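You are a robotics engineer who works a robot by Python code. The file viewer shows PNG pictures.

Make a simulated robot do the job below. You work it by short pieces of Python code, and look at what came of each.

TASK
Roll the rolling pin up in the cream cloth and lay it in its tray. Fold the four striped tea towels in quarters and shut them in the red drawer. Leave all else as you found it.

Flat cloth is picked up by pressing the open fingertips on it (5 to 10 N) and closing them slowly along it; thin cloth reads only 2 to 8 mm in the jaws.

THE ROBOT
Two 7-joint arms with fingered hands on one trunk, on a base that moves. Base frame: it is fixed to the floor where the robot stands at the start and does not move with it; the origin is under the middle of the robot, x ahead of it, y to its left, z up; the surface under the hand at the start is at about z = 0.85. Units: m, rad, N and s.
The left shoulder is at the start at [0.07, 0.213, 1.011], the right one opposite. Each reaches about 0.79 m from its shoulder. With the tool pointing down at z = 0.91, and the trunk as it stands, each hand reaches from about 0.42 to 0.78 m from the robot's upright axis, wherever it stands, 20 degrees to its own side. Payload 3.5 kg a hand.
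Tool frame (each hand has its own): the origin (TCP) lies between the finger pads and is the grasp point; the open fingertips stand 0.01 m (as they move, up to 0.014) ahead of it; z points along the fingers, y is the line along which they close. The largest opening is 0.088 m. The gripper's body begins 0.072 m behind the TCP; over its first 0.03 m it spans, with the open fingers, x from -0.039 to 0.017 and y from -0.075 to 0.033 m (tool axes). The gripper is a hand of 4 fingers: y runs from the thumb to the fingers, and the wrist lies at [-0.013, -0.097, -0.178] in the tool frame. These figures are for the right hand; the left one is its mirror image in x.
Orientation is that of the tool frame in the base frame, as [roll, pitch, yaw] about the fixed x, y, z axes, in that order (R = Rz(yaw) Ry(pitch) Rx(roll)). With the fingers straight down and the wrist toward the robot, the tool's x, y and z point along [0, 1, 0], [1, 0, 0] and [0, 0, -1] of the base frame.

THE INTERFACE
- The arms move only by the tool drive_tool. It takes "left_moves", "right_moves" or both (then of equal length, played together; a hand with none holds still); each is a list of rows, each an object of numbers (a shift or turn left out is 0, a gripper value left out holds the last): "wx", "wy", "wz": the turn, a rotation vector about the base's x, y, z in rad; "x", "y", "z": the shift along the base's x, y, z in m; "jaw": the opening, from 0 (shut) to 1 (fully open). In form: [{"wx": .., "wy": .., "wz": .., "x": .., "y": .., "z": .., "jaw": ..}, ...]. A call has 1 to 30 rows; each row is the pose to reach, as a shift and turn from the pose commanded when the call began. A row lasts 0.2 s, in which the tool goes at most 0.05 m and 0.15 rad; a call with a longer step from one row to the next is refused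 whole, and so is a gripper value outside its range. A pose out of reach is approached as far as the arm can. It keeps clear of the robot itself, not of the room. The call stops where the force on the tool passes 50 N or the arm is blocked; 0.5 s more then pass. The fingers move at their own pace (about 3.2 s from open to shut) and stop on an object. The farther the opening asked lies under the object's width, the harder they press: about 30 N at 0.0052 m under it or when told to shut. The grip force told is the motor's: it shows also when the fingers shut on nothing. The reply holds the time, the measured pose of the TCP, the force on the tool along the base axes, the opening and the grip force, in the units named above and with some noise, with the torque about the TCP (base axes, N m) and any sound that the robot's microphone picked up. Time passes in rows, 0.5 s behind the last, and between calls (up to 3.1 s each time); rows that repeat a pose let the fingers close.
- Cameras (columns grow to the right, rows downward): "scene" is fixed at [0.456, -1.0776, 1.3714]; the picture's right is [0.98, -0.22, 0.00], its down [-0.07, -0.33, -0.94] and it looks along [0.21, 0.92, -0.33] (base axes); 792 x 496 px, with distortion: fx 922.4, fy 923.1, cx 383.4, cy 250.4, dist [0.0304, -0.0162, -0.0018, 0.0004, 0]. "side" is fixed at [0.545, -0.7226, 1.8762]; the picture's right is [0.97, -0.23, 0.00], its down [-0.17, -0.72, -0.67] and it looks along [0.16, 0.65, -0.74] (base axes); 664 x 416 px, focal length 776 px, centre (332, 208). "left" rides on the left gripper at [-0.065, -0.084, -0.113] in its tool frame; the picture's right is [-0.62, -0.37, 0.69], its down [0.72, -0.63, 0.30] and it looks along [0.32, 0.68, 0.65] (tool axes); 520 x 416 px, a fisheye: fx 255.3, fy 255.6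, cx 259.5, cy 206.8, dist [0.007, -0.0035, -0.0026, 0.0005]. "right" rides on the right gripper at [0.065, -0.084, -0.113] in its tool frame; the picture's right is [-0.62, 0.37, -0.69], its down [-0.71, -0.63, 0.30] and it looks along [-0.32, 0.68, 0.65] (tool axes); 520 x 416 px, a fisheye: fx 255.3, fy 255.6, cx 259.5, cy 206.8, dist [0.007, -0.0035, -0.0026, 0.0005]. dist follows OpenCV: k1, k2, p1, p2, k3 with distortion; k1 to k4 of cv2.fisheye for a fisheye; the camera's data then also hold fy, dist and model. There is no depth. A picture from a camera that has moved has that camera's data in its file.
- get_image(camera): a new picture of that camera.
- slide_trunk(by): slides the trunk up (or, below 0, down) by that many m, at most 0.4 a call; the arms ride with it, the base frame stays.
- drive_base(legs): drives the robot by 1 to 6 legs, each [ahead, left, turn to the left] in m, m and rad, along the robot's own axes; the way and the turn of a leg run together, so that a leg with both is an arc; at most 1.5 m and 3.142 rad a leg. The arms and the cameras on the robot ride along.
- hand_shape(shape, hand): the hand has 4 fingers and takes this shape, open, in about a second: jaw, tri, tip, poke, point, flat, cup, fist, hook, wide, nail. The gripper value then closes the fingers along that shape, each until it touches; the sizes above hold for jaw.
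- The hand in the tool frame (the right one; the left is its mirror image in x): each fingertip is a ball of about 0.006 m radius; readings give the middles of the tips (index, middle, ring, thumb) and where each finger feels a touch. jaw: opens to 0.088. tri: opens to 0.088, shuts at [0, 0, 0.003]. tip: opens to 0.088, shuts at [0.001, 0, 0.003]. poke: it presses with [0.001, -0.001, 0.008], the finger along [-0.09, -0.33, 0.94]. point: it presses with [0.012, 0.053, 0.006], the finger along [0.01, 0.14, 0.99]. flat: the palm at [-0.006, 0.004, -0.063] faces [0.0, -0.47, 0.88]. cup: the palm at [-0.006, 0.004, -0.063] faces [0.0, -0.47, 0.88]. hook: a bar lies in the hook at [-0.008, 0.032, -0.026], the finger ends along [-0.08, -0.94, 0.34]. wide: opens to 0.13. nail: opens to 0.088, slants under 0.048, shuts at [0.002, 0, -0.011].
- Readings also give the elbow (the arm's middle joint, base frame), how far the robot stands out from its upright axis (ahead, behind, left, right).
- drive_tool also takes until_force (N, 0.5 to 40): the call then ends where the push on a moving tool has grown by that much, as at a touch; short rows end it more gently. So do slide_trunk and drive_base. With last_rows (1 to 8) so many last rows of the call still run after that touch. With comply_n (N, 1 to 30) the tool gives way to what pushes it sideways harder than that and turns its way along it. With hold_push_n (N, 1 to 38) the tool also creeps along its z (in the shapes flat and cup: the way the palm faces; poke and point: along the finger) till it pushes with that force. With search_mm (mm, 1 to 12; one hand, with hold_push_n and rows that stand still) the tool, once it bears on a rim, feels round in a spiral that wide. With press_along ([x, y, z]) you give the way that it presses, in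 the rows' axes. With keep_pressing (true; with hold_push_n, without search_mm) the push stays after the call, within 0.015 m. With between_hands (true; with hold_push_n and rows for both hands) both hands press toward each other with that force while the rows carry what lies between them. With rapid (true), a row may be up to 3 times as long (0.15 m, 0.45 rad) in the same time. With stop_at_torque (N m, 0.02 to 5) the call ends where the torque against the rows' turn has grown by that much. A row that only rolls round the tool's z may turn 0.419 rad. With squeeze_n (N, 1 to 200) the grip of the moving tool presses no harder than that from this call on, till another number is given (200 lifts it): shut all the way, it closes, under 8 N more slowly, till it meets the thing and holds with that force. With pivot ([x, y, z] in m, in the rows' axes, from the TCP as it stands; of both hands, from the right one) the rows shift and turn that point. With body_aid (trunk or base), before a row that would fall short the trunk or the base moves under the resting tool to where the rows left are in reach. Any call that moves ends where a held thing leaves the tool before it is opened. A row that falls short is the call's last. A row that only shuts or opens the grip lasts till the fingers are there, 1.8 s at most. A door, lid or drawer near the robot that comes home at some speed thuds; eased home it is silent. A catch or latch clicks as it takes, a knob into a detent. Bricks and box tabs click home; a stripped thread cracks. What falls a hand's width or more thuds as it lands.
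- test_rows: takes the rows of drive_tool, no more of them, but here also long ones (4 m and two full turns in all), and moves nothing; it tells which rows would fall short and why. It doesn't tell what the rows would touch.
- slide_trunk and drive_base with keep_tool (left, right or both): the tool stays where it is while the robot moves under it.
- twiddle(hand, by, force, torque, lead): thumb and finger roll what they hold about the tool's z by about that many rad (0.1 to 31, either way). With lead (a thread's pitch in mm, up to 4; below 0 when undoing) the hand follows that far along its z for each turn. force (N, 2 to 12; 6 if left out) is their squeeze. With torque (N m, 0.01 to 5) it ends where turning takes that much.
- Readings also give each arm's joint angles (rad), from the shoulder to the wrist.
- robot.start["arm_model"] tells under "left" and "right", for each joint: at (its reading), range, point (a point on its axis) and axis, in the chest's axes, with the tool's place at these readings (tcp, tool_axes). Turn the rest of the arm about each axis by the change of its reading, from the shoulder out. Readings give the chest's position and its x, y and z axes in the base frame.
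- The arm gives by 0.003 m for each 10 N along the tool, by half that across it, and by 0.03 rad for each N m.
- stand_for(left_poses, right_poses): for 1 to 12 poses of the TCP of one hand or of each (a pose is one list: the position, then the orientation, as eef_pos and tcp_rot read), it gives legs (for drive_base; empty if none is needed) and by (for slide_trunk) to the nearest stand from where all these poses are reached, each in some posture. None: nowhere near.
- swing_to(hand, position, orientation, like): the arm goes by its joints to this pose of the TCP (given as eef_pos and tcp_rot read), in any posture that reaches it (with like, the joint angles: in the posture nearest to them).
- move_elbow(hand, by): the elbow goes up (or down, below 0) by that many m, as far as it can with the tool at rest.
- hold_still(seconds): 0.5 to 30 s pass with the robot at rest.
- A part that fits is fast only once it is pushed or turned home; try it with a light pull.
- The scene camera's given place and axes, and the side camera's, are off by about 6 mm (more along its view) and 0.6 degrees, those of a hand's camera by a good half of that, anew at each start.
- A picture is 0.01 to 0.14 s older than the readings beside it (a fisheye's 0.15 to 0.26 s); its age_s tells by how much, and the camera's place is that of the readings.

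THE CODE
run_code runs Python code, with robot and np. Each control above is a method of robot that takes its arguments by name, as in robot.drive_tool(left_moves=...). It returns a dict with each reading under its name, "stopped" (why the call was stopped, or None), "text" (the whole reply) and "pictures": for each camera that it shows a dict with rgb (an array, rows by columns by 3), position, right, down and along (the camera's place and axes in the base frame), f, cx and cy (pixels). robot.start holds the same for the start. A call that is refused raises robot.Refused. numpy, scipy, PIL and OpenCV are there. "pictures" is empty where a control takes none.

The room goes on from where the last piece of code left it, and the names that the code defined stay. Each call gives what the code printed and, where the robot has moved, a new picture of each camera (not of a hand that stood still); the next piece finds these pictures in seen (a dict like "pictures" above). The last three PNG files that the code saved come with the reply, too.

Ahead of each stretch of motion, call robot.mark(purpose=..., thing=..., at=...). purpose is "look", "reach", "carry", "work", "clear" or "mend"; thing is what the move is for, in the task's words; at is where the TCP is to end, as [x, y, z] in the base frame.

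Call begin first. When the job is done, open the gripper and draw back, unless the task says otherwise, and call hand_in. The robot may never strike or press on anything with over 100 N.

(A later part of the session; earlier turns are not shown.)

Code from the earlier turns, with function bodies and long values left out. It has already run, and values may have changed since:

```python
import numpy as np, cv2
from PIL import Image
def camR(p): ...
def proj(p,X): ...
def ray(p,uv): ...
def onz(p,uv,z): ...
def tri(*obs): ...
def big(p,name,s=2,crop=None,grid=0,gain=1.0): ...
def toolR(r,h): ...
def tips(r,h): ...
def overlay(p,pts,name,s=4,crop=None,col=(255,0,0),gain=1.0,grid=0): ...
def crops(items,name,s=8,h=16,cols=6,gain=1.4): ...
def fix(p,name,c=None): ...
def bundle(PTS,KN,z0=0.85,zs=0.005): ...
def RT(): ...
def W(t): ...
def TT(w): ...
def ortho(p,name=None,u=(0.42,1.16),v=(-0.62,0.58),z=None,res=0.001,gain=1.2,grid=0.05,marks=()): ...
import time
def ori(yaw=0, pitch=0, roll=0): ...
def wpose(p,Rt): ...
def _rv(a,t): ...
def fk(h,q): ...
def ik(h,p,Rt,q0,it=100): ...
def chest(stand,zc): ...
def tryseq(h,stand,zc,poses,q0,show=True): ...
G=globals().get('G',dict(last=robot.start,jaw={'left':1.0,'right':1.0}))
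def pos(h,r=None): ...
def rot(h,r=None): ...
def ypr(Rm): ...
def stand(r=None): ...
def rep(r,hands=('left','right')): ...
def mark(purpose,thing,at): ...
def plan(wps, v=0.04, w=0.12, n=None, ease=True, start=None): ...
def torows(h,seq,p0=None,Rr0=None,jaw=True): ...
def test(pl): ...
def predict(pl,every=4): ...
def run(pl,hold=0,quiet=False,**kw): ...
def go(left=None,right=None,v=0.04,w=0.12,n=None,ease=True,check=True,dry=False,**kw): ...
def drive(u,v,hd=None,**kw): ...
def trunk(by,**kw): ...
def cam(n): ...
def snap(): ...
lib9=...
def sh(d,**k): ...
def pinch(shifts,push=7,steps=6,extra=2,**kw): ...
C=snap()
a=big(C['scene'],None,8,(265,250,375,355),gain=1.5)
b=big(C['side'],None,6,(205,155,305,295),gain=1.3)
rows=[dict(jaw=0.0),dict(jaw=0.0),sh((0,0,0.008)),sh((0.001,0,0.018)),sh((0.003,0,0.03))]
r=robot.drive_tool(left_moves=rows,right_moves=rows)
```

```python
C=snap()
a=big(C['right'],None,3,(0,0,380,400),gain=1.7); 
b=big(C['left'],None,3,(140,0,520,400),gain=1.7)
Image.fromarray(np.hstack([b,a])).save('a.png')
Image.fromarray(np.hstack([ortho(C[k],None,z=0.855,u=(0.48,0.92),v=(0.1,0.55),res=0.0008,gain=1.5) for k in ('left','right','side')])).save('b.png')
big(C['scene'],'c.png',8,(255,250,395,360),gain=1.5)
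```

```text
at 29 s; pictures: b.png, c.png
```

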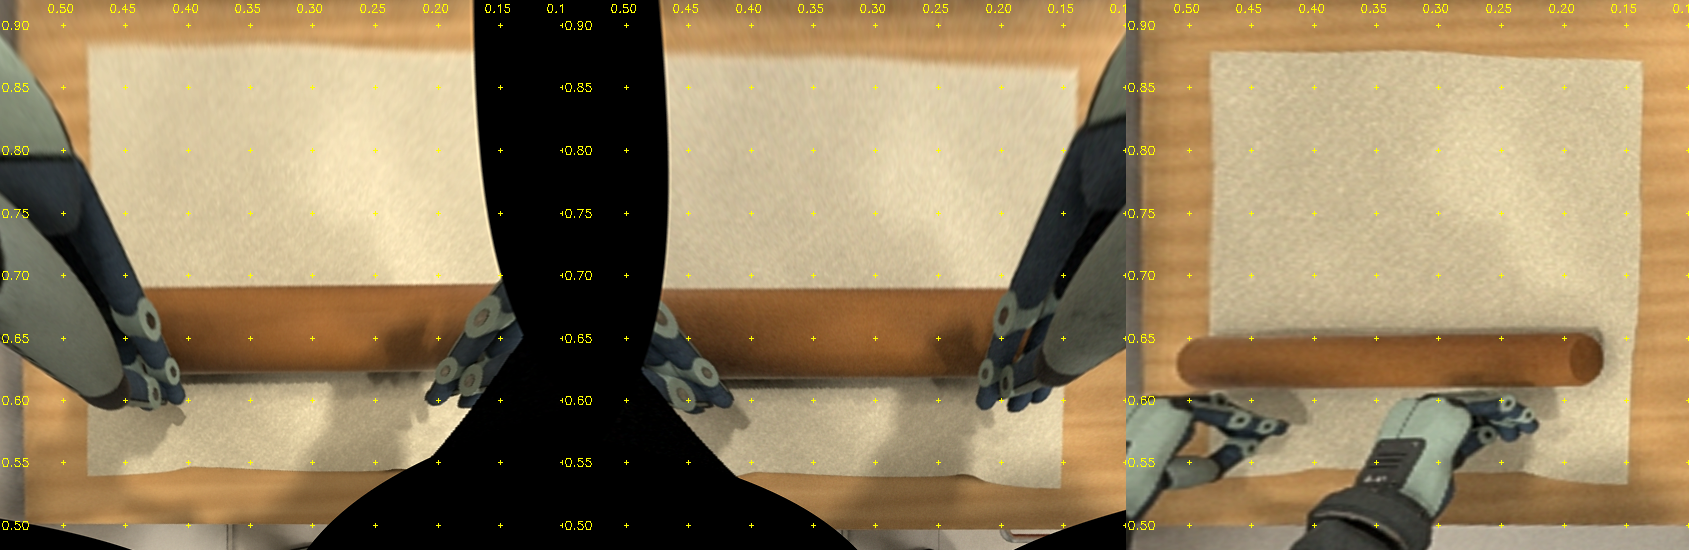

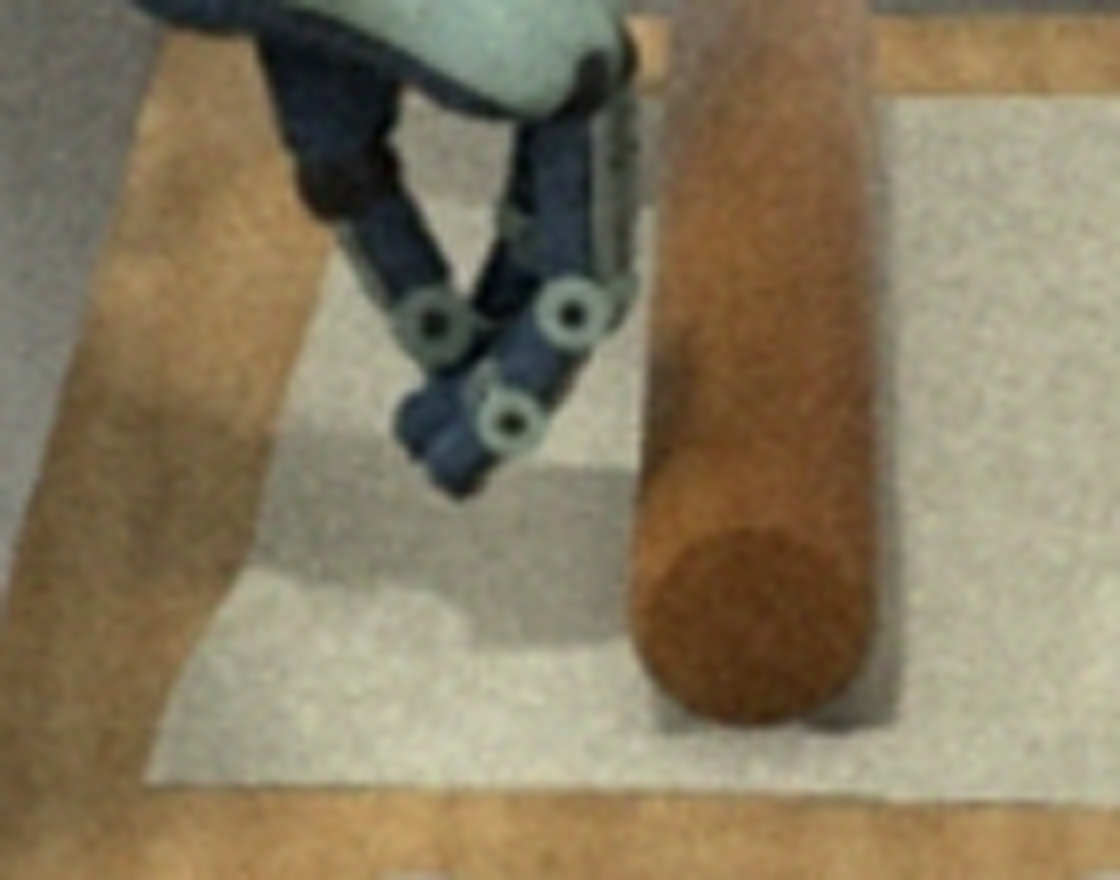

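```python
mark('mend','cream cloth',(0.595,0.40,0.864))
t0=time.time()
r=go(left=[((0.572,0.40,0.882),ori(2,0),0.2),((0.574,0.40,0.869),ori(1,1),0.25),((0.595,0.40,0.8685),ori(0,1),0.74)],
     right=[((0.570,0.222,0.879),ori(1,0),0.2),((0.572,0.222,0.866),ori(0,1),0.25),((0.593,0.222,0.8655),ori(0,1),0.74)],v=[0.004,0.005,0.0022],ease=False)
r=robot.drive_tool(left_moves=[{}]*4,right_moves=[{}]*4,hold_push_n=8); rep(r); print(r['left_fingertips'],r['right_fingertips'])
print(time.time()-t0)
```

```text
t=32.9 stopped: None | stand [ 0.133  0.116 11.485] zc 1.072
   * left joints allow a turn about the tool's z of : [3.665, -0.873]
   * right joints allow a turn about the tool's z of : [0.524, -3.665]
   left [0.5947 0.4001 0.8687] ypr [-0.1  0.8 -0.1] w 0.0657 g 0.0 F [-0.2 -0.2  0.3] elb [0.32 0.47 1.28] q [ 2.5   0.33  0.25  2.09  0.21  0.2  -0.36]
   right [0.5928 0.2217 0.8651] ypr [-0.2  1.   0. ] w 0.0673 g 0.0 F [-0.1  0.9 -0.2] elb [0.46 0.04 1.24] q [ 2.24 -0.14  0.98  1.87  1.11  0.1   0.57]
t=34.5 stopped: None | stand [ 0.133  0.116 11.485] zc 1.072
   * left_mean force : [0.56, -0.02, 5.16]
   * right_mean force : [-1.09, 0.62, 6.22]
   * left joints allow a turn about the tool's z of : [3.665, -0.698]
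   * right joints allow a turn about the tool's z of : [0.524, -3.665]
   left [0.5958 0.3997 0.8644] ypr [-0.   1.  -0.1] w 0.065 g 0.1 F [-0.   0.2  8.2] elb [0.33 0.47 1.28] q [ 2.48  0.32  0.25  2.08  0.2   0.21 -0.36]
   right [0.5922 0.2225 0.8613] ypr [-0.2  0.7  0.2] w 0.0389 g 5.0 F [-1.   0.9  8.3] elb [0.46 0.04 1.24] q [ 2.23 -0.14  0.97  1.86  1.1   0.11  0.57]
[[-0.005, 0.0386, 0.0028], [0.01, 0.0377, 0.0032], [0.0225, 0.0393, 0.0008], [-0.0004, -0.0401, 0.0032]] [[0.0059, 0.0244, 0.003], [-0.0084, 0.0293, 0.0027], [-0.0234, 0.0304, 0.0007], [-0.0008, -0.0205, 0.002]]
29.044572591781616
at 35 s; pictures: scene, right, left, side
```

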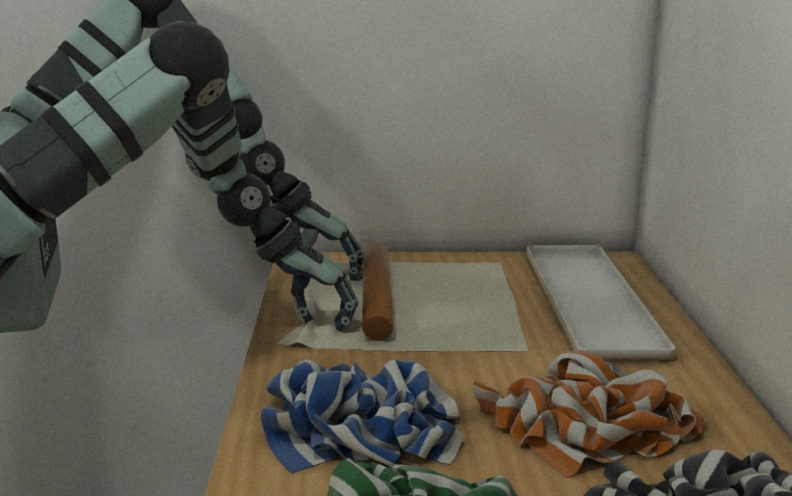

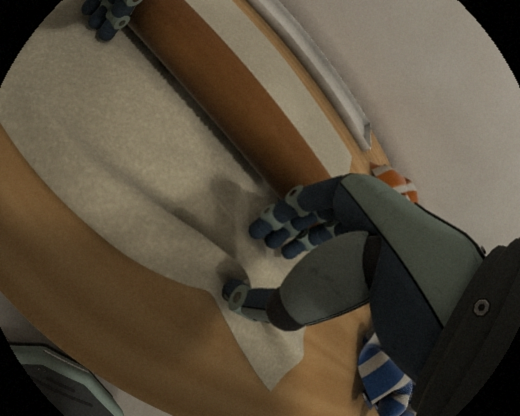

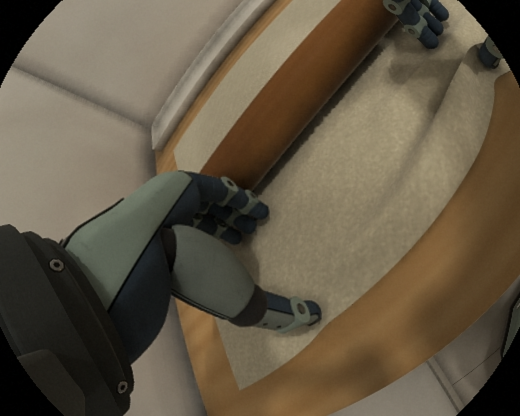

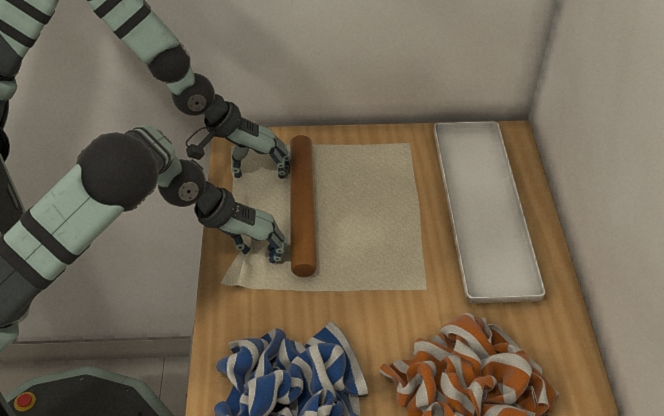

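```python
print(G['last']['text'])
mark('reach','cream cloth',(0.605,0.40,0.864))
N=14
lm=[sh((0.010*(i+1)/N,0,0),jaw=float(0.74*(1-(i+1)/N))) for i in range(N)]+[sh((0.010,0,0),jaw=0.0)]*2
rm=[sh((0.010*(i+1)/N,0,0),jaw=float(min(0.44,0.74*(1-(i+1)/N)))) for i in range(N)]+[sh((0.010,0,0),jaw=0.0)]*2
r=robot.drive_tool(left_moves=lm,right_moves=rm,hold_push_n=8); G['jaw']=dict(left=0.0,right=0.0); rep(r); print(r['left_fingertips'],r['right_fingertips'])
```

```text
clock: 34.5
left_eef_pos: [0.664, 0.2717, 0.8644]
left_tcp_rot: [3.124, 0.002, 1.368]
left_contact_force: [0.0, 0.2, 8.2]
left_mean force: [0.56, -0.02, 5.16]
left_ft_torque: [0.1, 0.08, 0.05]
left_width: 0.065
left_grip_force: 0.1
left_shape: jaw
left_fingertips: [[-0.005, 0.0386, 0.0028], [0.01, 0.0377, 0.0032], [0.0225, 0.0393, 0.0008], [-0.0004, -0.0401, 0.0032]]
left_joint angles: [2.484, 0.323, 0.248, 2.079, 0.204, 0.213, -0.36]
left_elbow: [0.4151, 0.39, 1.2778]
right_eef_pos: [0.6248, 0.0989, 0.8613]
right_tcp_rot: [3.129, -0.004, 1.365]
right_contact_force: [-0.8, 1.1, 8.3]
right_mean force: [-1.09, 0.62, 6.22]
right_ft_torque: [-0.06, 0.11, -0.05]
right_width: 0.0389
right_grip_force: 5.0
right_shape: jaw
right_fingertips: [[0.0059, 0.0244, 0.003], [-0.0084, 0.0293, 0.0027], [-0.0234, 0.0304, 0.0007], [-0.0008, -0.0205, 0.002]]
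right_joint angles: [2.231, -0.143, 0.969, 1.864, 1.1, 0.108, 0.567]
right_elbow: [0.4591, -0.058, 1.2358]
left joints allow a turn about the tool's z of: [3.665, -0.698]
right joints allow a turn about the tool's z of: [0.524, -3.665]
trunk travel left (down, up): [-0.635, 0.205]
robot x, y, heading: [0.1533, 0.0871, -0.002]
stands out: [0.57, 0.26, 0.36, 0.27]
chest position: [0.152, 0.0902, 1.0719]
chest axes: [[1.0, 0.0012, -0.0009], [-0.0012, 1.0, -0.0007], [0.0009, 0.0008, 1.0]]
t=43.6 stopped: None | stand [ 0.133  0.116 11.485] zc 1.072
   * left_mean force : [-0.79, 0.29, 8.79]
   * left_touch : [[-0.0067, 0.0104, 0.0095], None, None, None]
   * right_mean force : [-0.34, -0.27, 7.98]
   * left joints allow a turn about the tool's z of : [3.84, -0.873]
   * right joints allow a turn about the tool's z of : [0.524, -3.665]
   left [0.6059 0.3986 0.8638] ypr [-0.1  1.4 -0.2] w 0.0063 g 29.9 F [-1.2 -1.4  8.9] elb [0.33 0.46 1.27] q [ 2.46  0.31  0.25  2.04  0.2   0.2  -0.36]
   right [0.6037 0.221  0.8603] ypr [-0.3  1.4  0.2] w 0.0046 g 30.0 F [ 0.9 -0.   8. ] elb [0.46 0.04 1.23] q [ 2.22 -0.14  0.95  1.84  1.09  0.12  0.54]
[[-0.0039, 0.0096, 0.0023], [0.0079, 0.0057, 0.0015], [0.0227, 0.0051, 0.0001], [-0.0026, -0.002, 0.0001]] [[0.0073, 0.0073, 0.0016], [-0.0099, 0.0069, 0.0015], [-0.0233, 0.0046, 0.0001], [0.0006, 0.0014, -0.001]]
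at 44 s; pictures: scene, right, left, side
```

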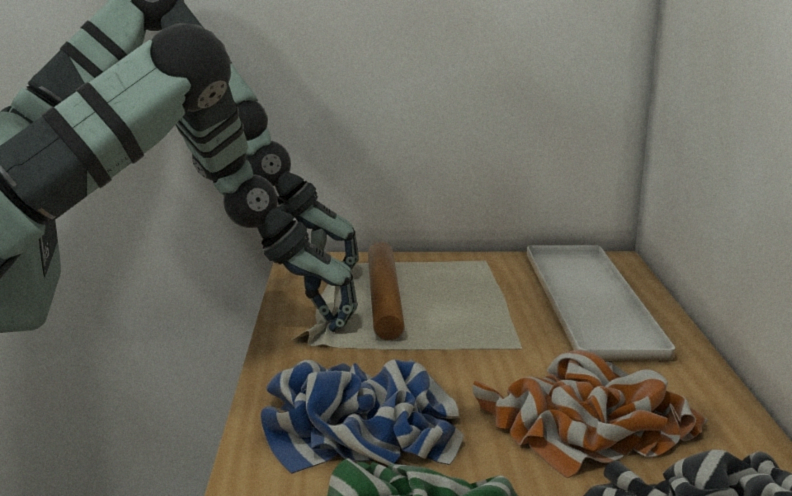

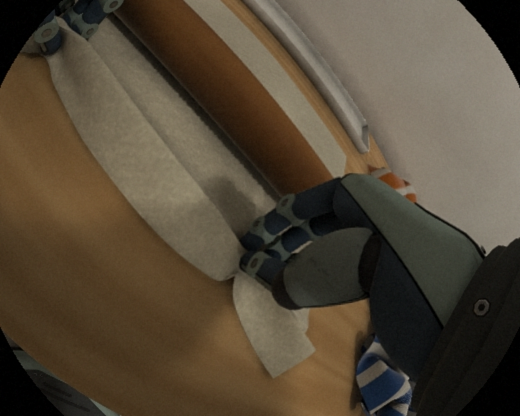

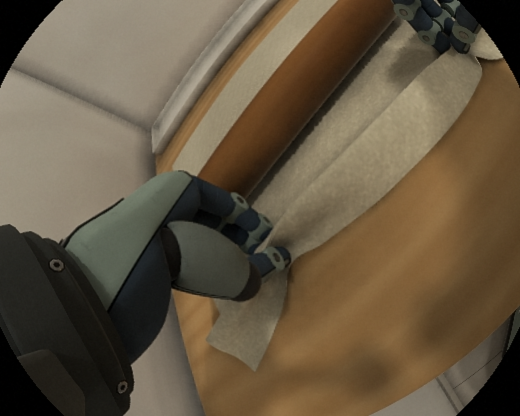

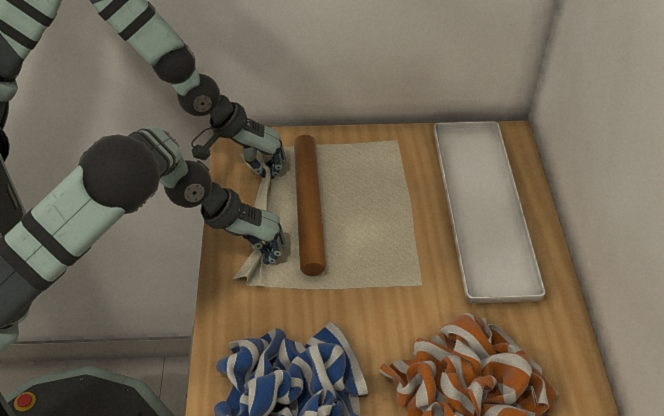

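```python
C=snap()
print(TT(onz(C['side'],(313.5,269),0.875)),TT(onz(C['side'],(305,141.5),0.875)))
ortho(C['side'],'a.png',z=0.875,u=(0.48,0.92),v=(0.1,0.55),res=0.0005)
mark('work','cream cloth',(0.715,0.40,0.912))
r=go(left=[((0.612,0.399,0.885),ori(0,0)),((0.64,0.399,0.917),),((0.68,0.399,0.924),),((0.715,0.399,0.912),)],
     right=[((0.612,0.221,0.882),ori(0,0)),((0.642,0.221,0.914),),((0.683,0.221,0.921),),((0.717,0.221,0.909),)],v=[0.012,0.015,0.012,0.007])
```

```text
[0.68873707 0.1685966  0.875     ] [0.67967043 0.46992845 0.875     ]
t=47.1 stopped: None | stand [ 0.133  0.116 11.485] zc 1.072
   * left joints allow a turn about the tool's z of : [1.396, -0.873]
   * right joints allow a turn about the tool's z of : [0.524, -2.094]
   left [0.7144 0.4002 0.907 ] ypr [ 0.3 -0.6  0.2] w 0.002 g 29.8 F [-0.3 -0.8  0.3] elb [0.37 0.43 1.25] q [ 2.33  0.17  0.31  1.52  0.22 -0.2  -0.33]
   right [0.7167 0.222  0.9046] ypr [ 0.2 -0.4 -0.1] w 0.0036 g 30.1 F [-0.4  0.4 -0.1] elb [0.48 0.02 1.23] q [ 2.19 -0.1   0.82  1.39  0.95 -0.11  0.11]
at 47 s; pictures: scene, right, left, side, a.png
```

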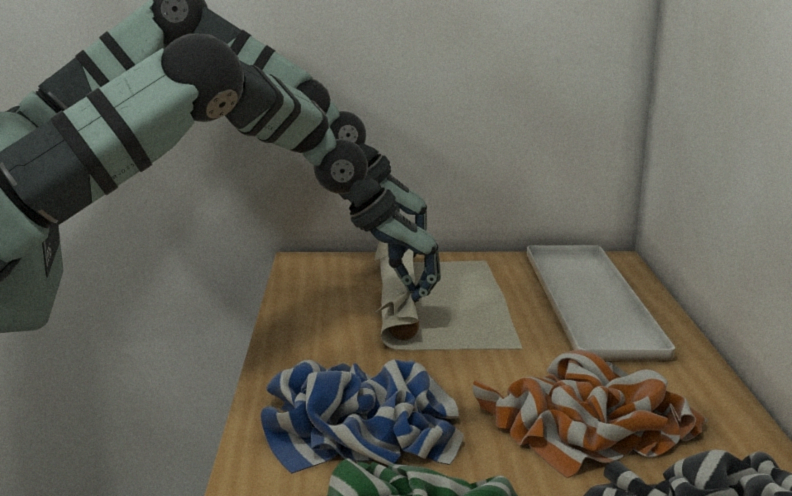

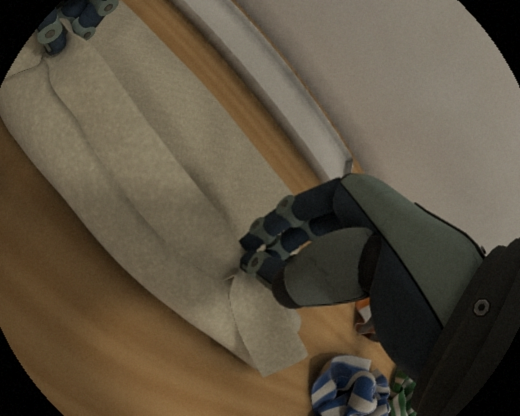

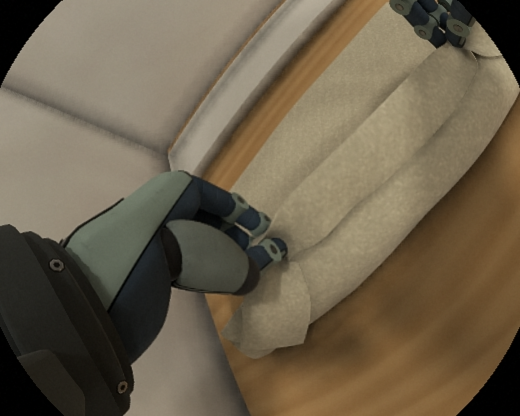

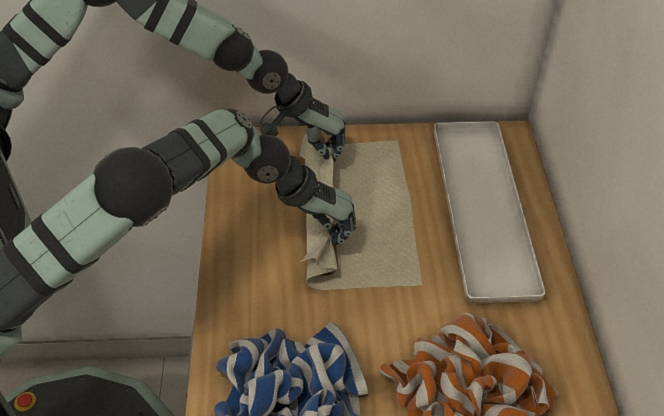

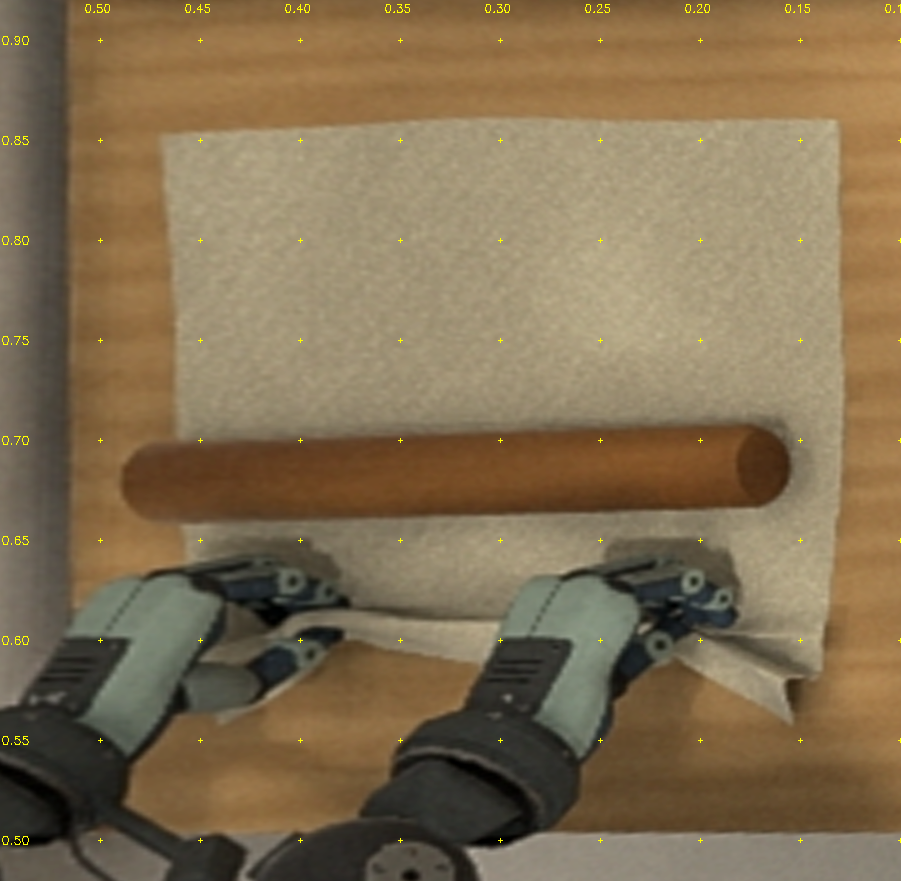

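```python
C=snap()
a=big(C['scene'],None,7,(355,230,475,360),gain=1.5); b=big(C['side'],None,5,(280,118,400,300),gain=1.3)
Image.fromarray(np.hstack([a,b])).save('b.png')
print(TT(onz(C['scene'],(402,326),0.875)))
```

```text
[0.70531963 0.17151765 0.875     ]
at 47 s; pictures: b.png
```

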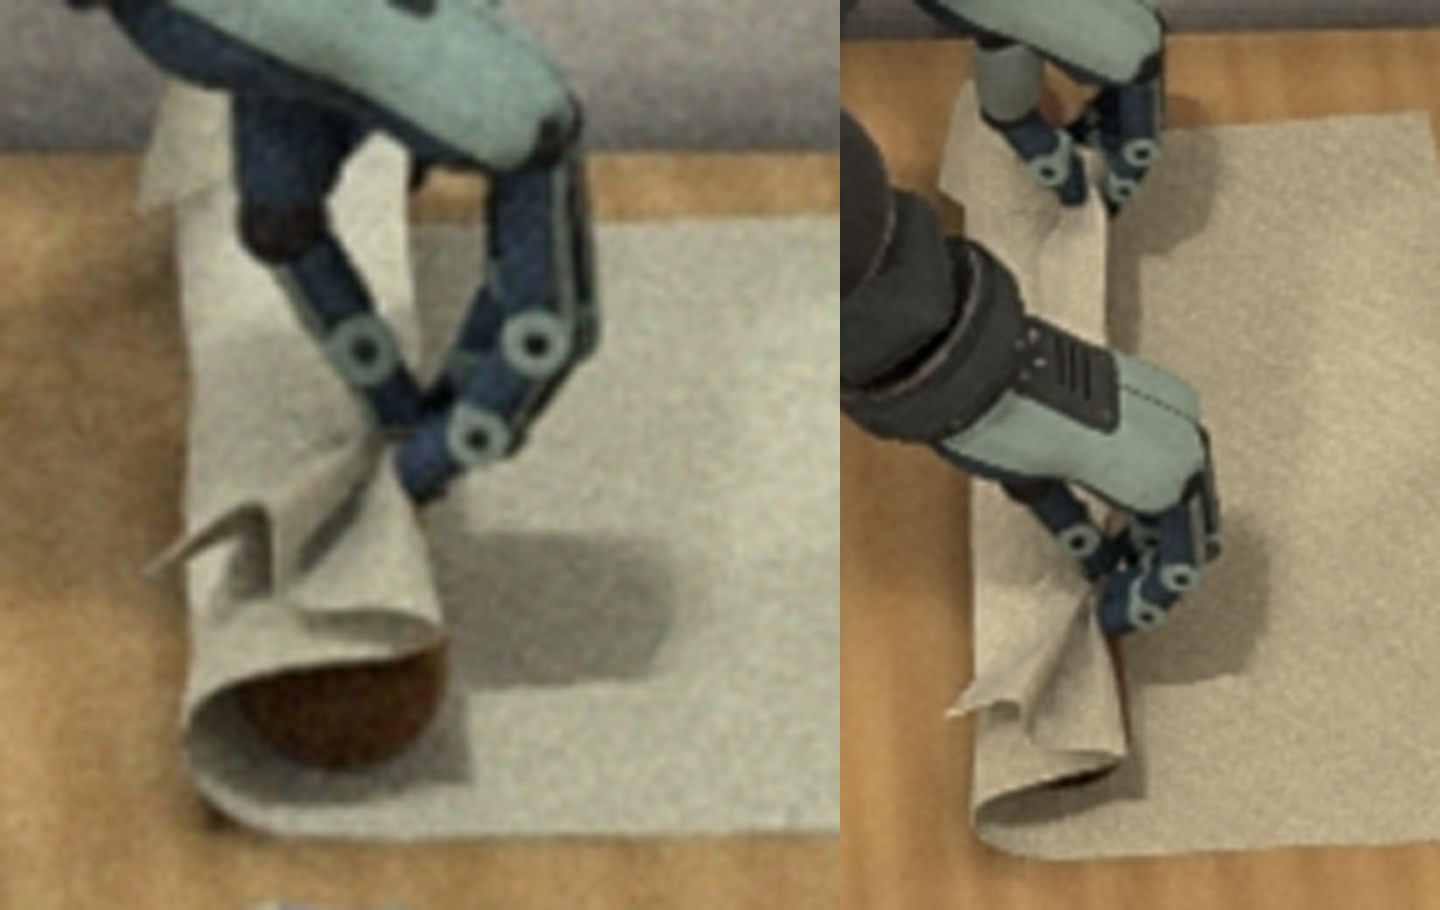

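```python
mark('work','cream cloth',(0.735,0.40,0.893))
r=go(left=[((0.727,0.40,0.903),),((0.735,0.40,0.893),)],right=[((0.729,0.222,0.900),),((0.737,0.222,0.89),)],v=0.007,quiet=True)
mark('clear','cream cloth',(0.70,0.40,0.96))
r=go(left=[((0.75,0.40,0.895),None,0.3),((0.755,0.40,0.925),ori(0,5),0.45),((0.70,0.405,0.955),ori(0,28),0.8)],right=[((0.752,0.222,0.892),None,0.3),((0.757,0.222,0.922),ori(0,5),0.45),((0.70,0.215,0.955),ori(0,28),0.8)],v=[0.003,0.015,0.03])
```

```text
t=51.5 stopped: None | stand [ 0.133  0.116 11.485] zc 1.071
   * left joints allow a turn about the tool's z of : [3.665, -0.873]
   * right joints allow a turn about the tool's z of : [0.349, -3.316]
   left [0.7001 0.4059 0.9545] ypr [-0.1 28.1 -0.1] w 0.0584 g 0.1 F [ 0.3  0.2 -0.2] elb [0.33 0.47 1.28] q [ 2.48  0.35  0.25  1.94  0.    0.51 -0.48]
   right [0.6993 0.2156 0.954 ] ypr [ 0.1 27.8 -0. ] w 0.0578 g 0.1 F [-0.4  0.5 -0.2] elb [0.44 0.04 1.26] q [ 2.34 -0.2   0.83  1.77  1.16  0.39  0.54]
at 52 s; pictures: scene, right, left, side
```

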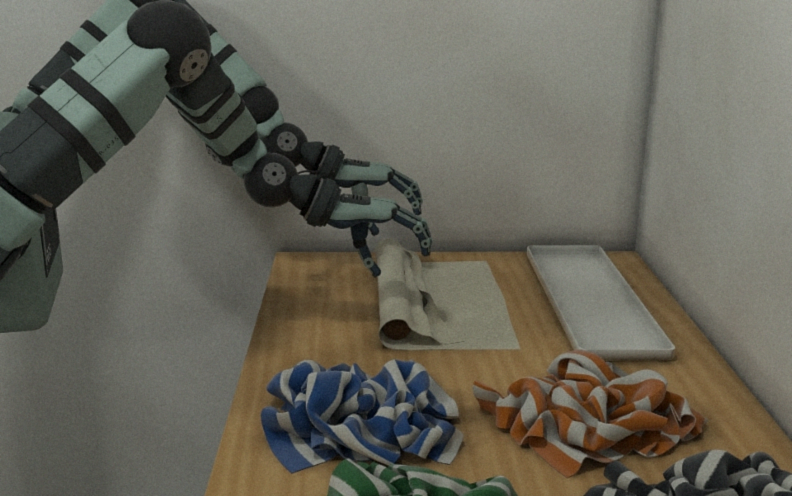

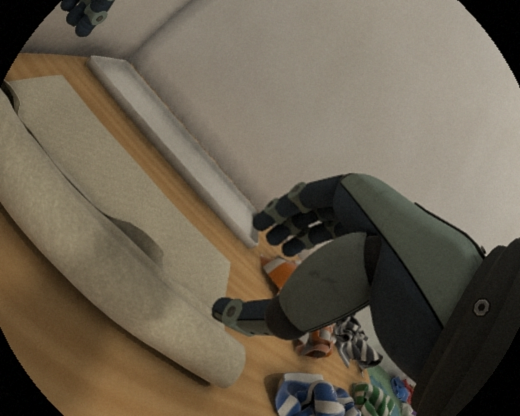

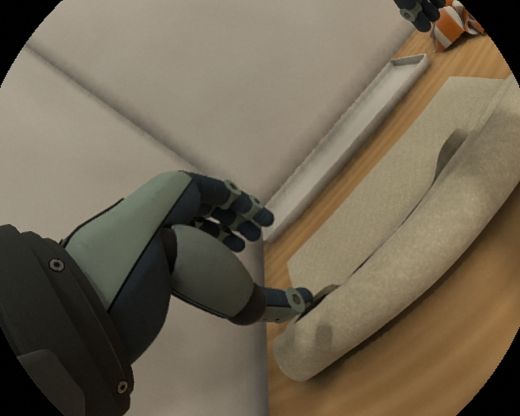

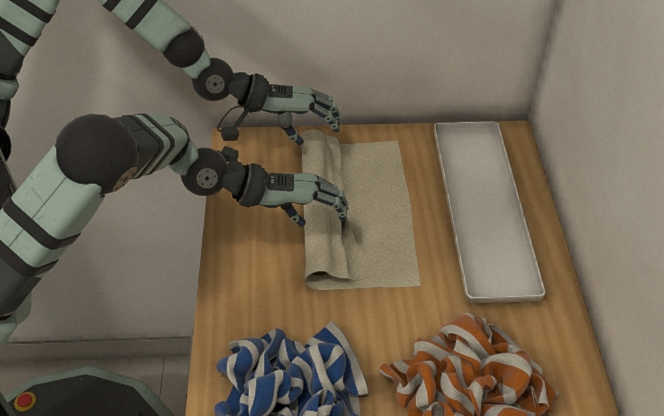

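```python
mark('reach','rolling pin',(0.66,0.40,0.85))
r=robot.hand_shape(shape='flat',hand='left'); r=robot.hand_shape(shape='flat',hand='right'); rep(r); G['jaw']=dict(left=1.0,right=1.0)
print(r['left_fingertips'],r['right_fingertips']); print(TT(tips(r,'left')),TT(tips(r,'right')))
```

```text
t=53.4 stopped: None | stand [ 0.133  0.116 11.485] zc 1.071
   left [0.6999 0.4057 0.9545] ypr [-0.2 28.  -0.1] w 0.0 g 0.1 F [ 0.  -0.2  0.1] elb [0.33 0.47 1.28] q [ 2.48  0.35  0.25  1.94  0.    0.51 -0.47]
   right [0.6992 0.2155 0.9543] ypr [ 0.1 27.7 -0.1] w 0.0805 g 0.1 F [-0.6  0.6 -0.2] elb [0.44 0.04 1.26] q [ 2.34 -0.2   0.84  1.76  1.16  0.38  0.54]
[[-0.0103, 0.0807, -0.0216], [0.0091, 0.089, -0.0157], [0.0274, 0.0817, -0.0197], [-0.0343, 0.047, -0.0406]] [[0.0101, 0.077, -0.0161], [-0.0094, 0.0841, -0.0112], [-0.0273, 0.0758, -0.0149], [0.041, 0.0432, -0.037]]
[[0.76098762 0.39527283 1.01147243]
 [0.77116989 0.41462617 1.01011985]
 [0.76292596 0.43296228 1.01018872]
 [0.72220868 0.3714428  1.01247909]] [[0.75982846 0.22572525 1.00433566]
 [0.76840553 0.20622889 1.00333778]
 [0.75934878 0.18832176 1.00279011]
 [0.72016613 0.25660452 1.00706151]]
at 53 s; pictures: scene, right, left, side
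```

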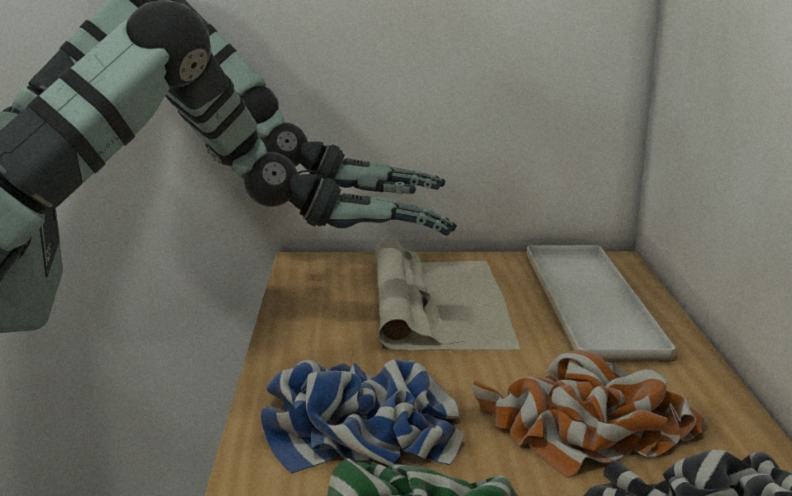

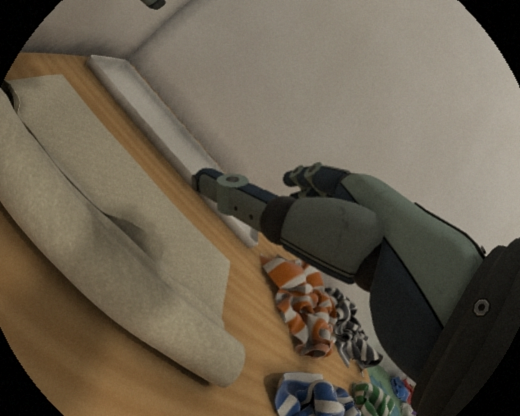

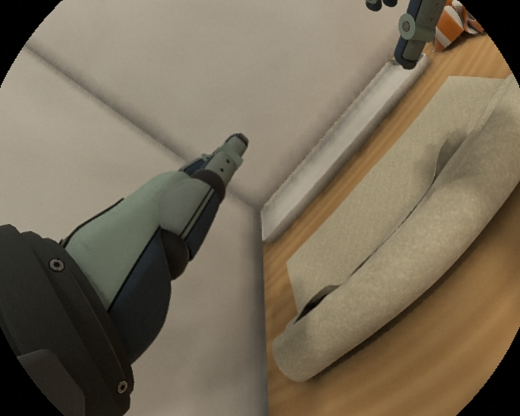

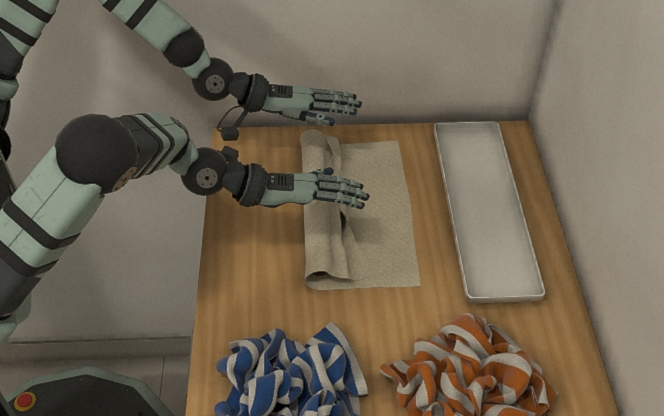

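```python
def vortho(p,v,u=(0.55,0.92),z=(0.84,1.08),res=0.0003,gain=1.5,grid=0.02,name=None):
    us=np.arange(u[0],u[1],res); zs=np.arange(z[1],z[0],-res); U,Z=np.meshgrid(us,zs)
    uv=proj(p,W(np.stack([U,np.full_like(U,v),Z],-1))).astype(np.float32)
    im=np.clip(cv2.remap(np.ascontiguousarray(p['rgb']),uv[...,0],uv[...,1],cv2.INTER_CUBIC)*gain,0,255).astype(np.uint8)
    px=lambda a,b:(int(round((a-u[0])/res)),int(round((z[1]-b)/res)))
    for a in np.arange(np.ceil(u[0]/grid),u[1]/grid)*grid:
        cv2.putText(im,'%.2f'%a,(px(a,0)[0]-14,12),0,0.4,(255,255,0),1)
        for b in np.arange(np.ceil(z[0]/grid),z[1]/grid)*grid:
            cv2.drawMarker(im,px(a,b),(255,255,0),cv2.MARKER_CROSS,5,1); cv2.putText(im,'%.2f'%b,(1,px(0,b)[1]+4),0,0.4,(255,255,0),1)
    if name: Image.fromarray(im).save(name)
    return im
C={k:cam(k) for k in ('scene','side')}
vortho(C['scene'],0.19,name='a.png')
ortho(C['side'],'b.png',z=0.865,u=(0.6,0.95),v=(0.1,0.55),res=0.0004)
```

```text
at 53 s; pictures: a.png, b.png
```

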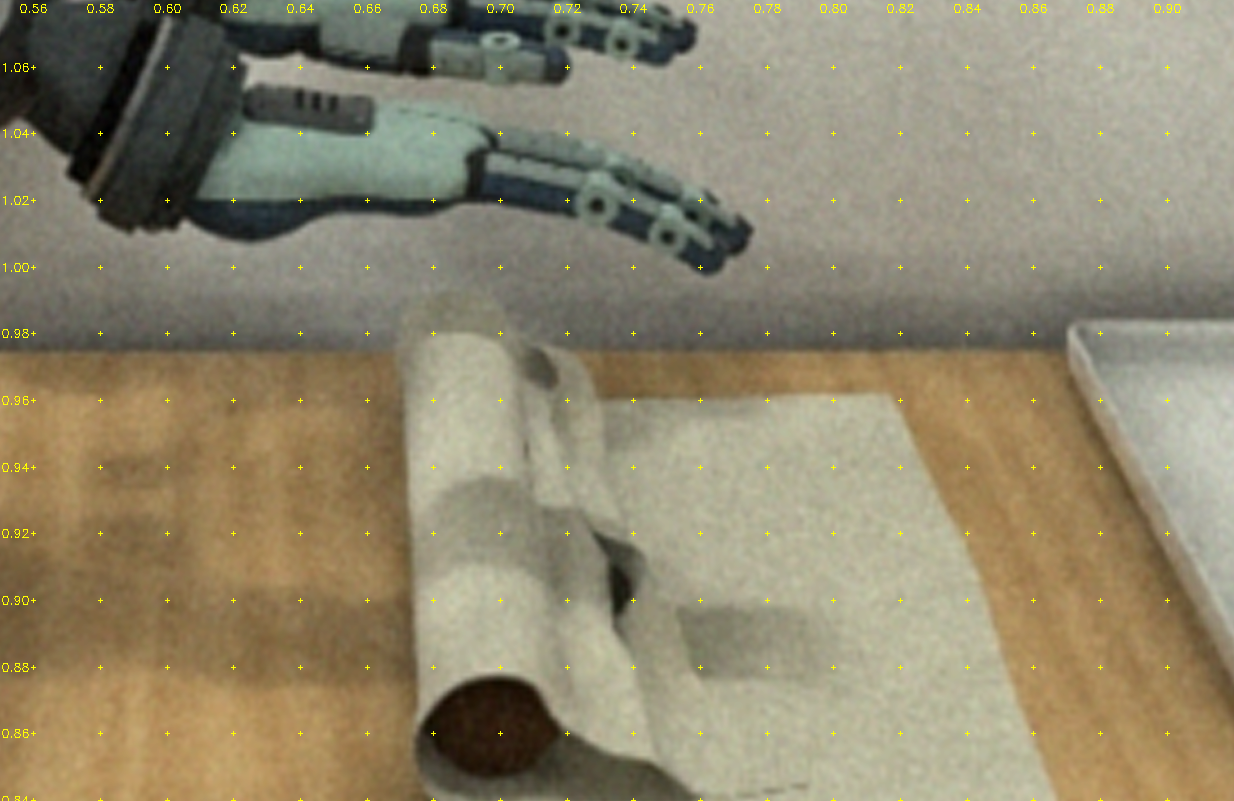

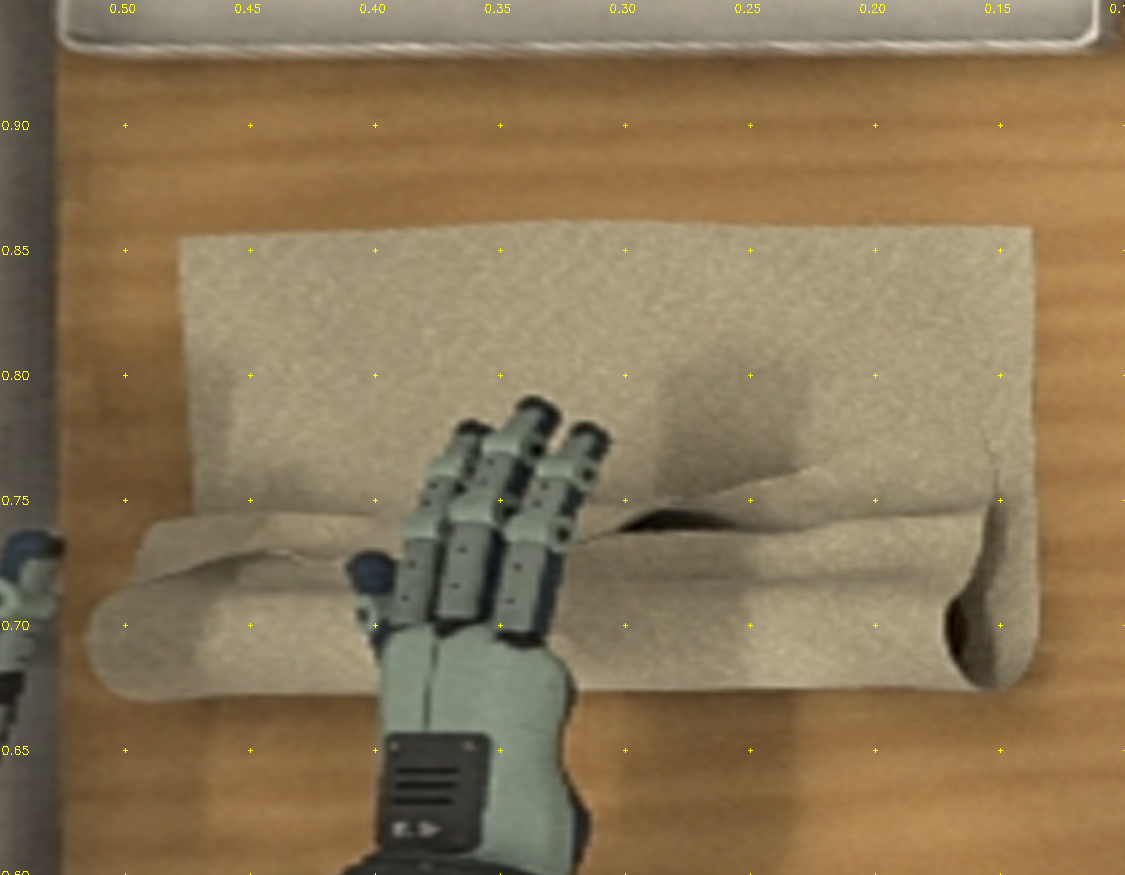

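```python
open('lib.py','a').write('\n'+__import__('inspect').getsource(vortho) if False else '')
for yr in (0,8):
    pl=go(left=[((0.677,0.403,0.845),ori(0,28)),((0.617,0.403,0.842),),((0.857,0.403,0.84),)],right=[((0.677,0.222,0.842),ori(yr,28)),((0.617,0.222,0.839),),((0.857,0.222,0.837),)],dry=True)
```

```text
20 rows ["right hand would fall short: row 8, 9, 10, 11, 12 (row 8: the arm would meet the robot's body; short by 0.017 m and 0.0 rad; another posture of the arm reaches the last pose; with body_aid the robot looks for a place from which the rows are in reach)"]
  predict left max err 0.0002 elbow max v 0.503 end [0.44 0.42 1.11] q [ 1.79  0.11  0.36  0.95 -0.04  0.23 -0.45]
  predict right max err 0.0147 elbow max v 0.098 end [0.5  0.07 1.1 ] q [ 1.77 -0.25  0.52  0.89  0.71  0.36  0.03]
20 rows ['every row is in reach']
  predict left max err 0.0002 elbow max v 0.503 end [0.44 0.42 1.11] q [ 1.79  0.11  0.36  0.95 -0.04  0.23 -0.45]
  predict right max err 0.0001 elbow max v 0.097 end [0.51 0.05 1.12] q [ 1.83 -0.18  0.47  1.03  0.52  0.4  -0.03]
at 53 s; pictures: scene, side
```

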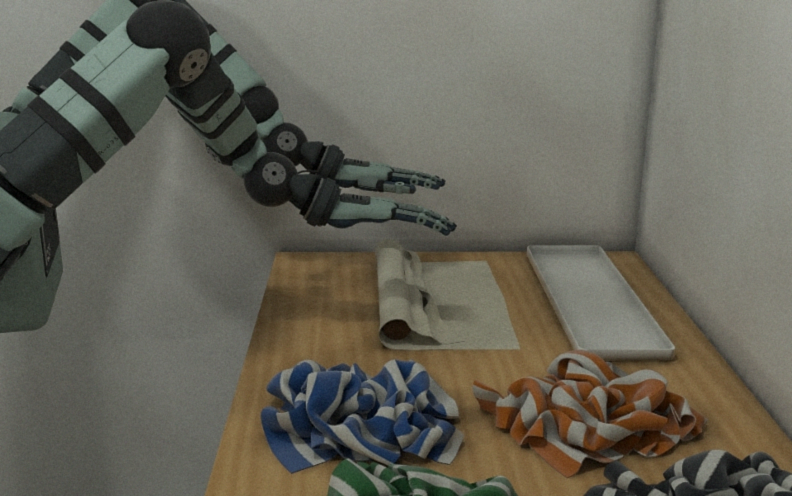

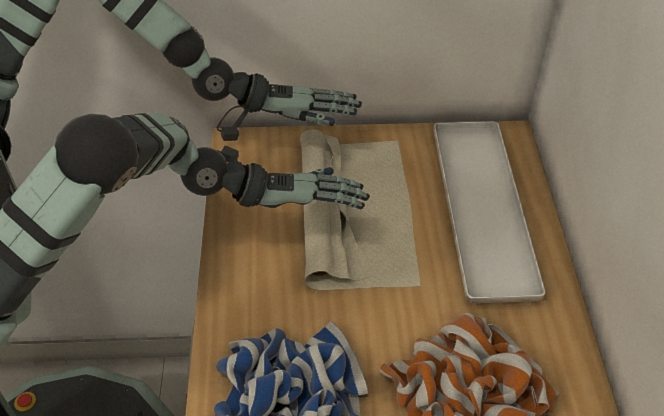

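```python
pl=go(left=[((0.677,0.395,0.845),ori(9,28)),((0.617,0.395,0.842),),((0.857,0.395,0.84),)],right=[((0.677,0.218,0.842),ori(9,28)),((0.617,0.218,0.839),),((0.857,0.218,0.837),)],dry=True)
mark('reach','rolling pin',(0.677,0.395,0.84))
r=go(left=[((0.679,0.396,0.875),ori(9,28)),((0.677,0.395,0.846),)],right=[((0.679,0.218,0.872),ori(9,28)),((0.677,0.218,0.843),)],v=[0.035,0.015])
mark('work','rolling pin',(0.62,0.395,0.84))
rows=[{}]*4+[sh((-0.056*(i+1)/8,0,0)) for i in range(8)]
r=robot.drive_tool(left_moves=rows,right_moves=rows,hold_push_n=4); rep(r)
```

```text
20 rows ['every row is in reach']
  predict left max err 0.0001 elbow max v 0.471 end [0.44 0.4  1.11] q [ 1.8   0.04  0.42  0.97  0.19  0.31 -0.31]
  predict right max err 0.0002 elbow max v 0.096 end [0.51 0.04 1.13] q [ 1.85 -0.17  0.44  1.06  0.49  0.4  -0.02]
t=55.1 stopped: None | stand [ 0.133  0.116 11.485] zc 1.072
   * left joints allow a turn about the tool's z of : [3.491, -0.524]
   * right joints allow a turn about the tool's z of : [0.524, -2.793]
   left [0.6766 0.3945 0.8461] ypr [ 9.5 28.2 -0.2] w 0.0 g 0.1 F [0.1 0.  0.7] elb [0.39 0.45 1.22] q [ 2.19  0.25  0.33  1.99  0.22  0.9  -0.22]
   right [0.6772 0.218  0.8433] ypr [ 8.9 28.2  0.1] w 0.0 g 0.1 F [-0.3  0.4  0.7] elb [0.48 0.06 1.19] q [ 2.07 -0.23  0.74  1.83  1.14  0.74  0.62]
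t=58.0 stopped: None | stand [ 0.133  0.116 11.485] zc 1.072
   * left joints allow a turn about the tool's z of : [0.0, 0.0]
   * right joints allow a turn about the tool's z of : [0.0, -0.349]
   left [0.6202 0.3945 0.8425] ypr [ 9.4 28.4 -0.2] w 0.0 g 0.1 F [ 0.9 -0.2  1.8] elb [0.38 0.46 1.23] q [ 2.24  0.28  0.28  2.2   0.19  1.07 -0.22]
   right [0.6208 0.2179 0.8368] ypr [ 9.  28.5 -0. ] w 0.0 g 0.0 F [-0.   0.7  3.4] elb [0.46 0.09 1.18] q [ 2.06 -0.36  0.79  1.96  1.4   0.72  0.96]
at 58 s; pictures: scene, right, left, side
```

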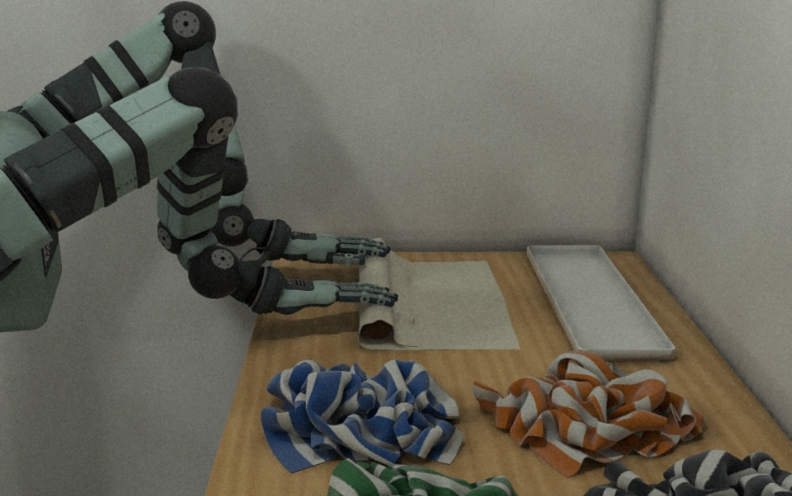

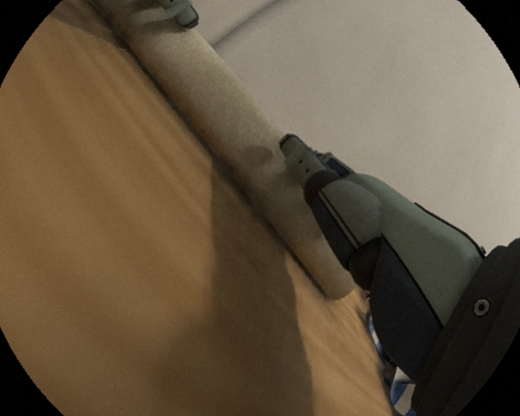

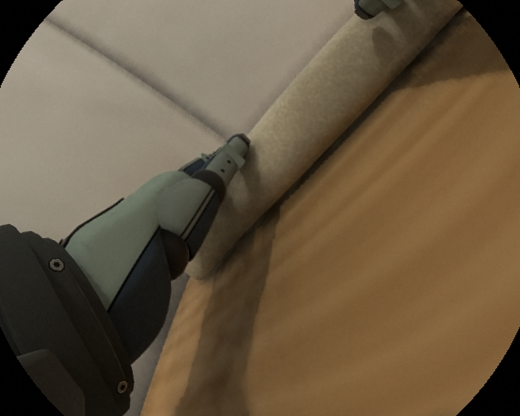

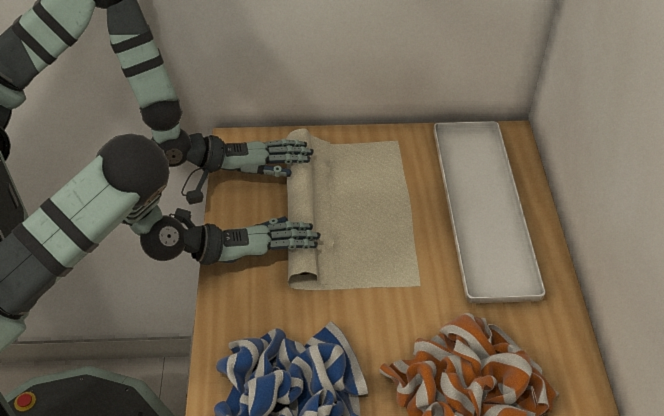

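```python
C=snap()
a=big(C['scene'],None,7,(330,230,450,360),gain=1.5); b=big(C['side'],None,5,(260,118,380,300),gain=1.3)
Image.fromarray(np.hstack([a,b])).save('b.png')
```

```text
at 58 s; pictures: b.png
```

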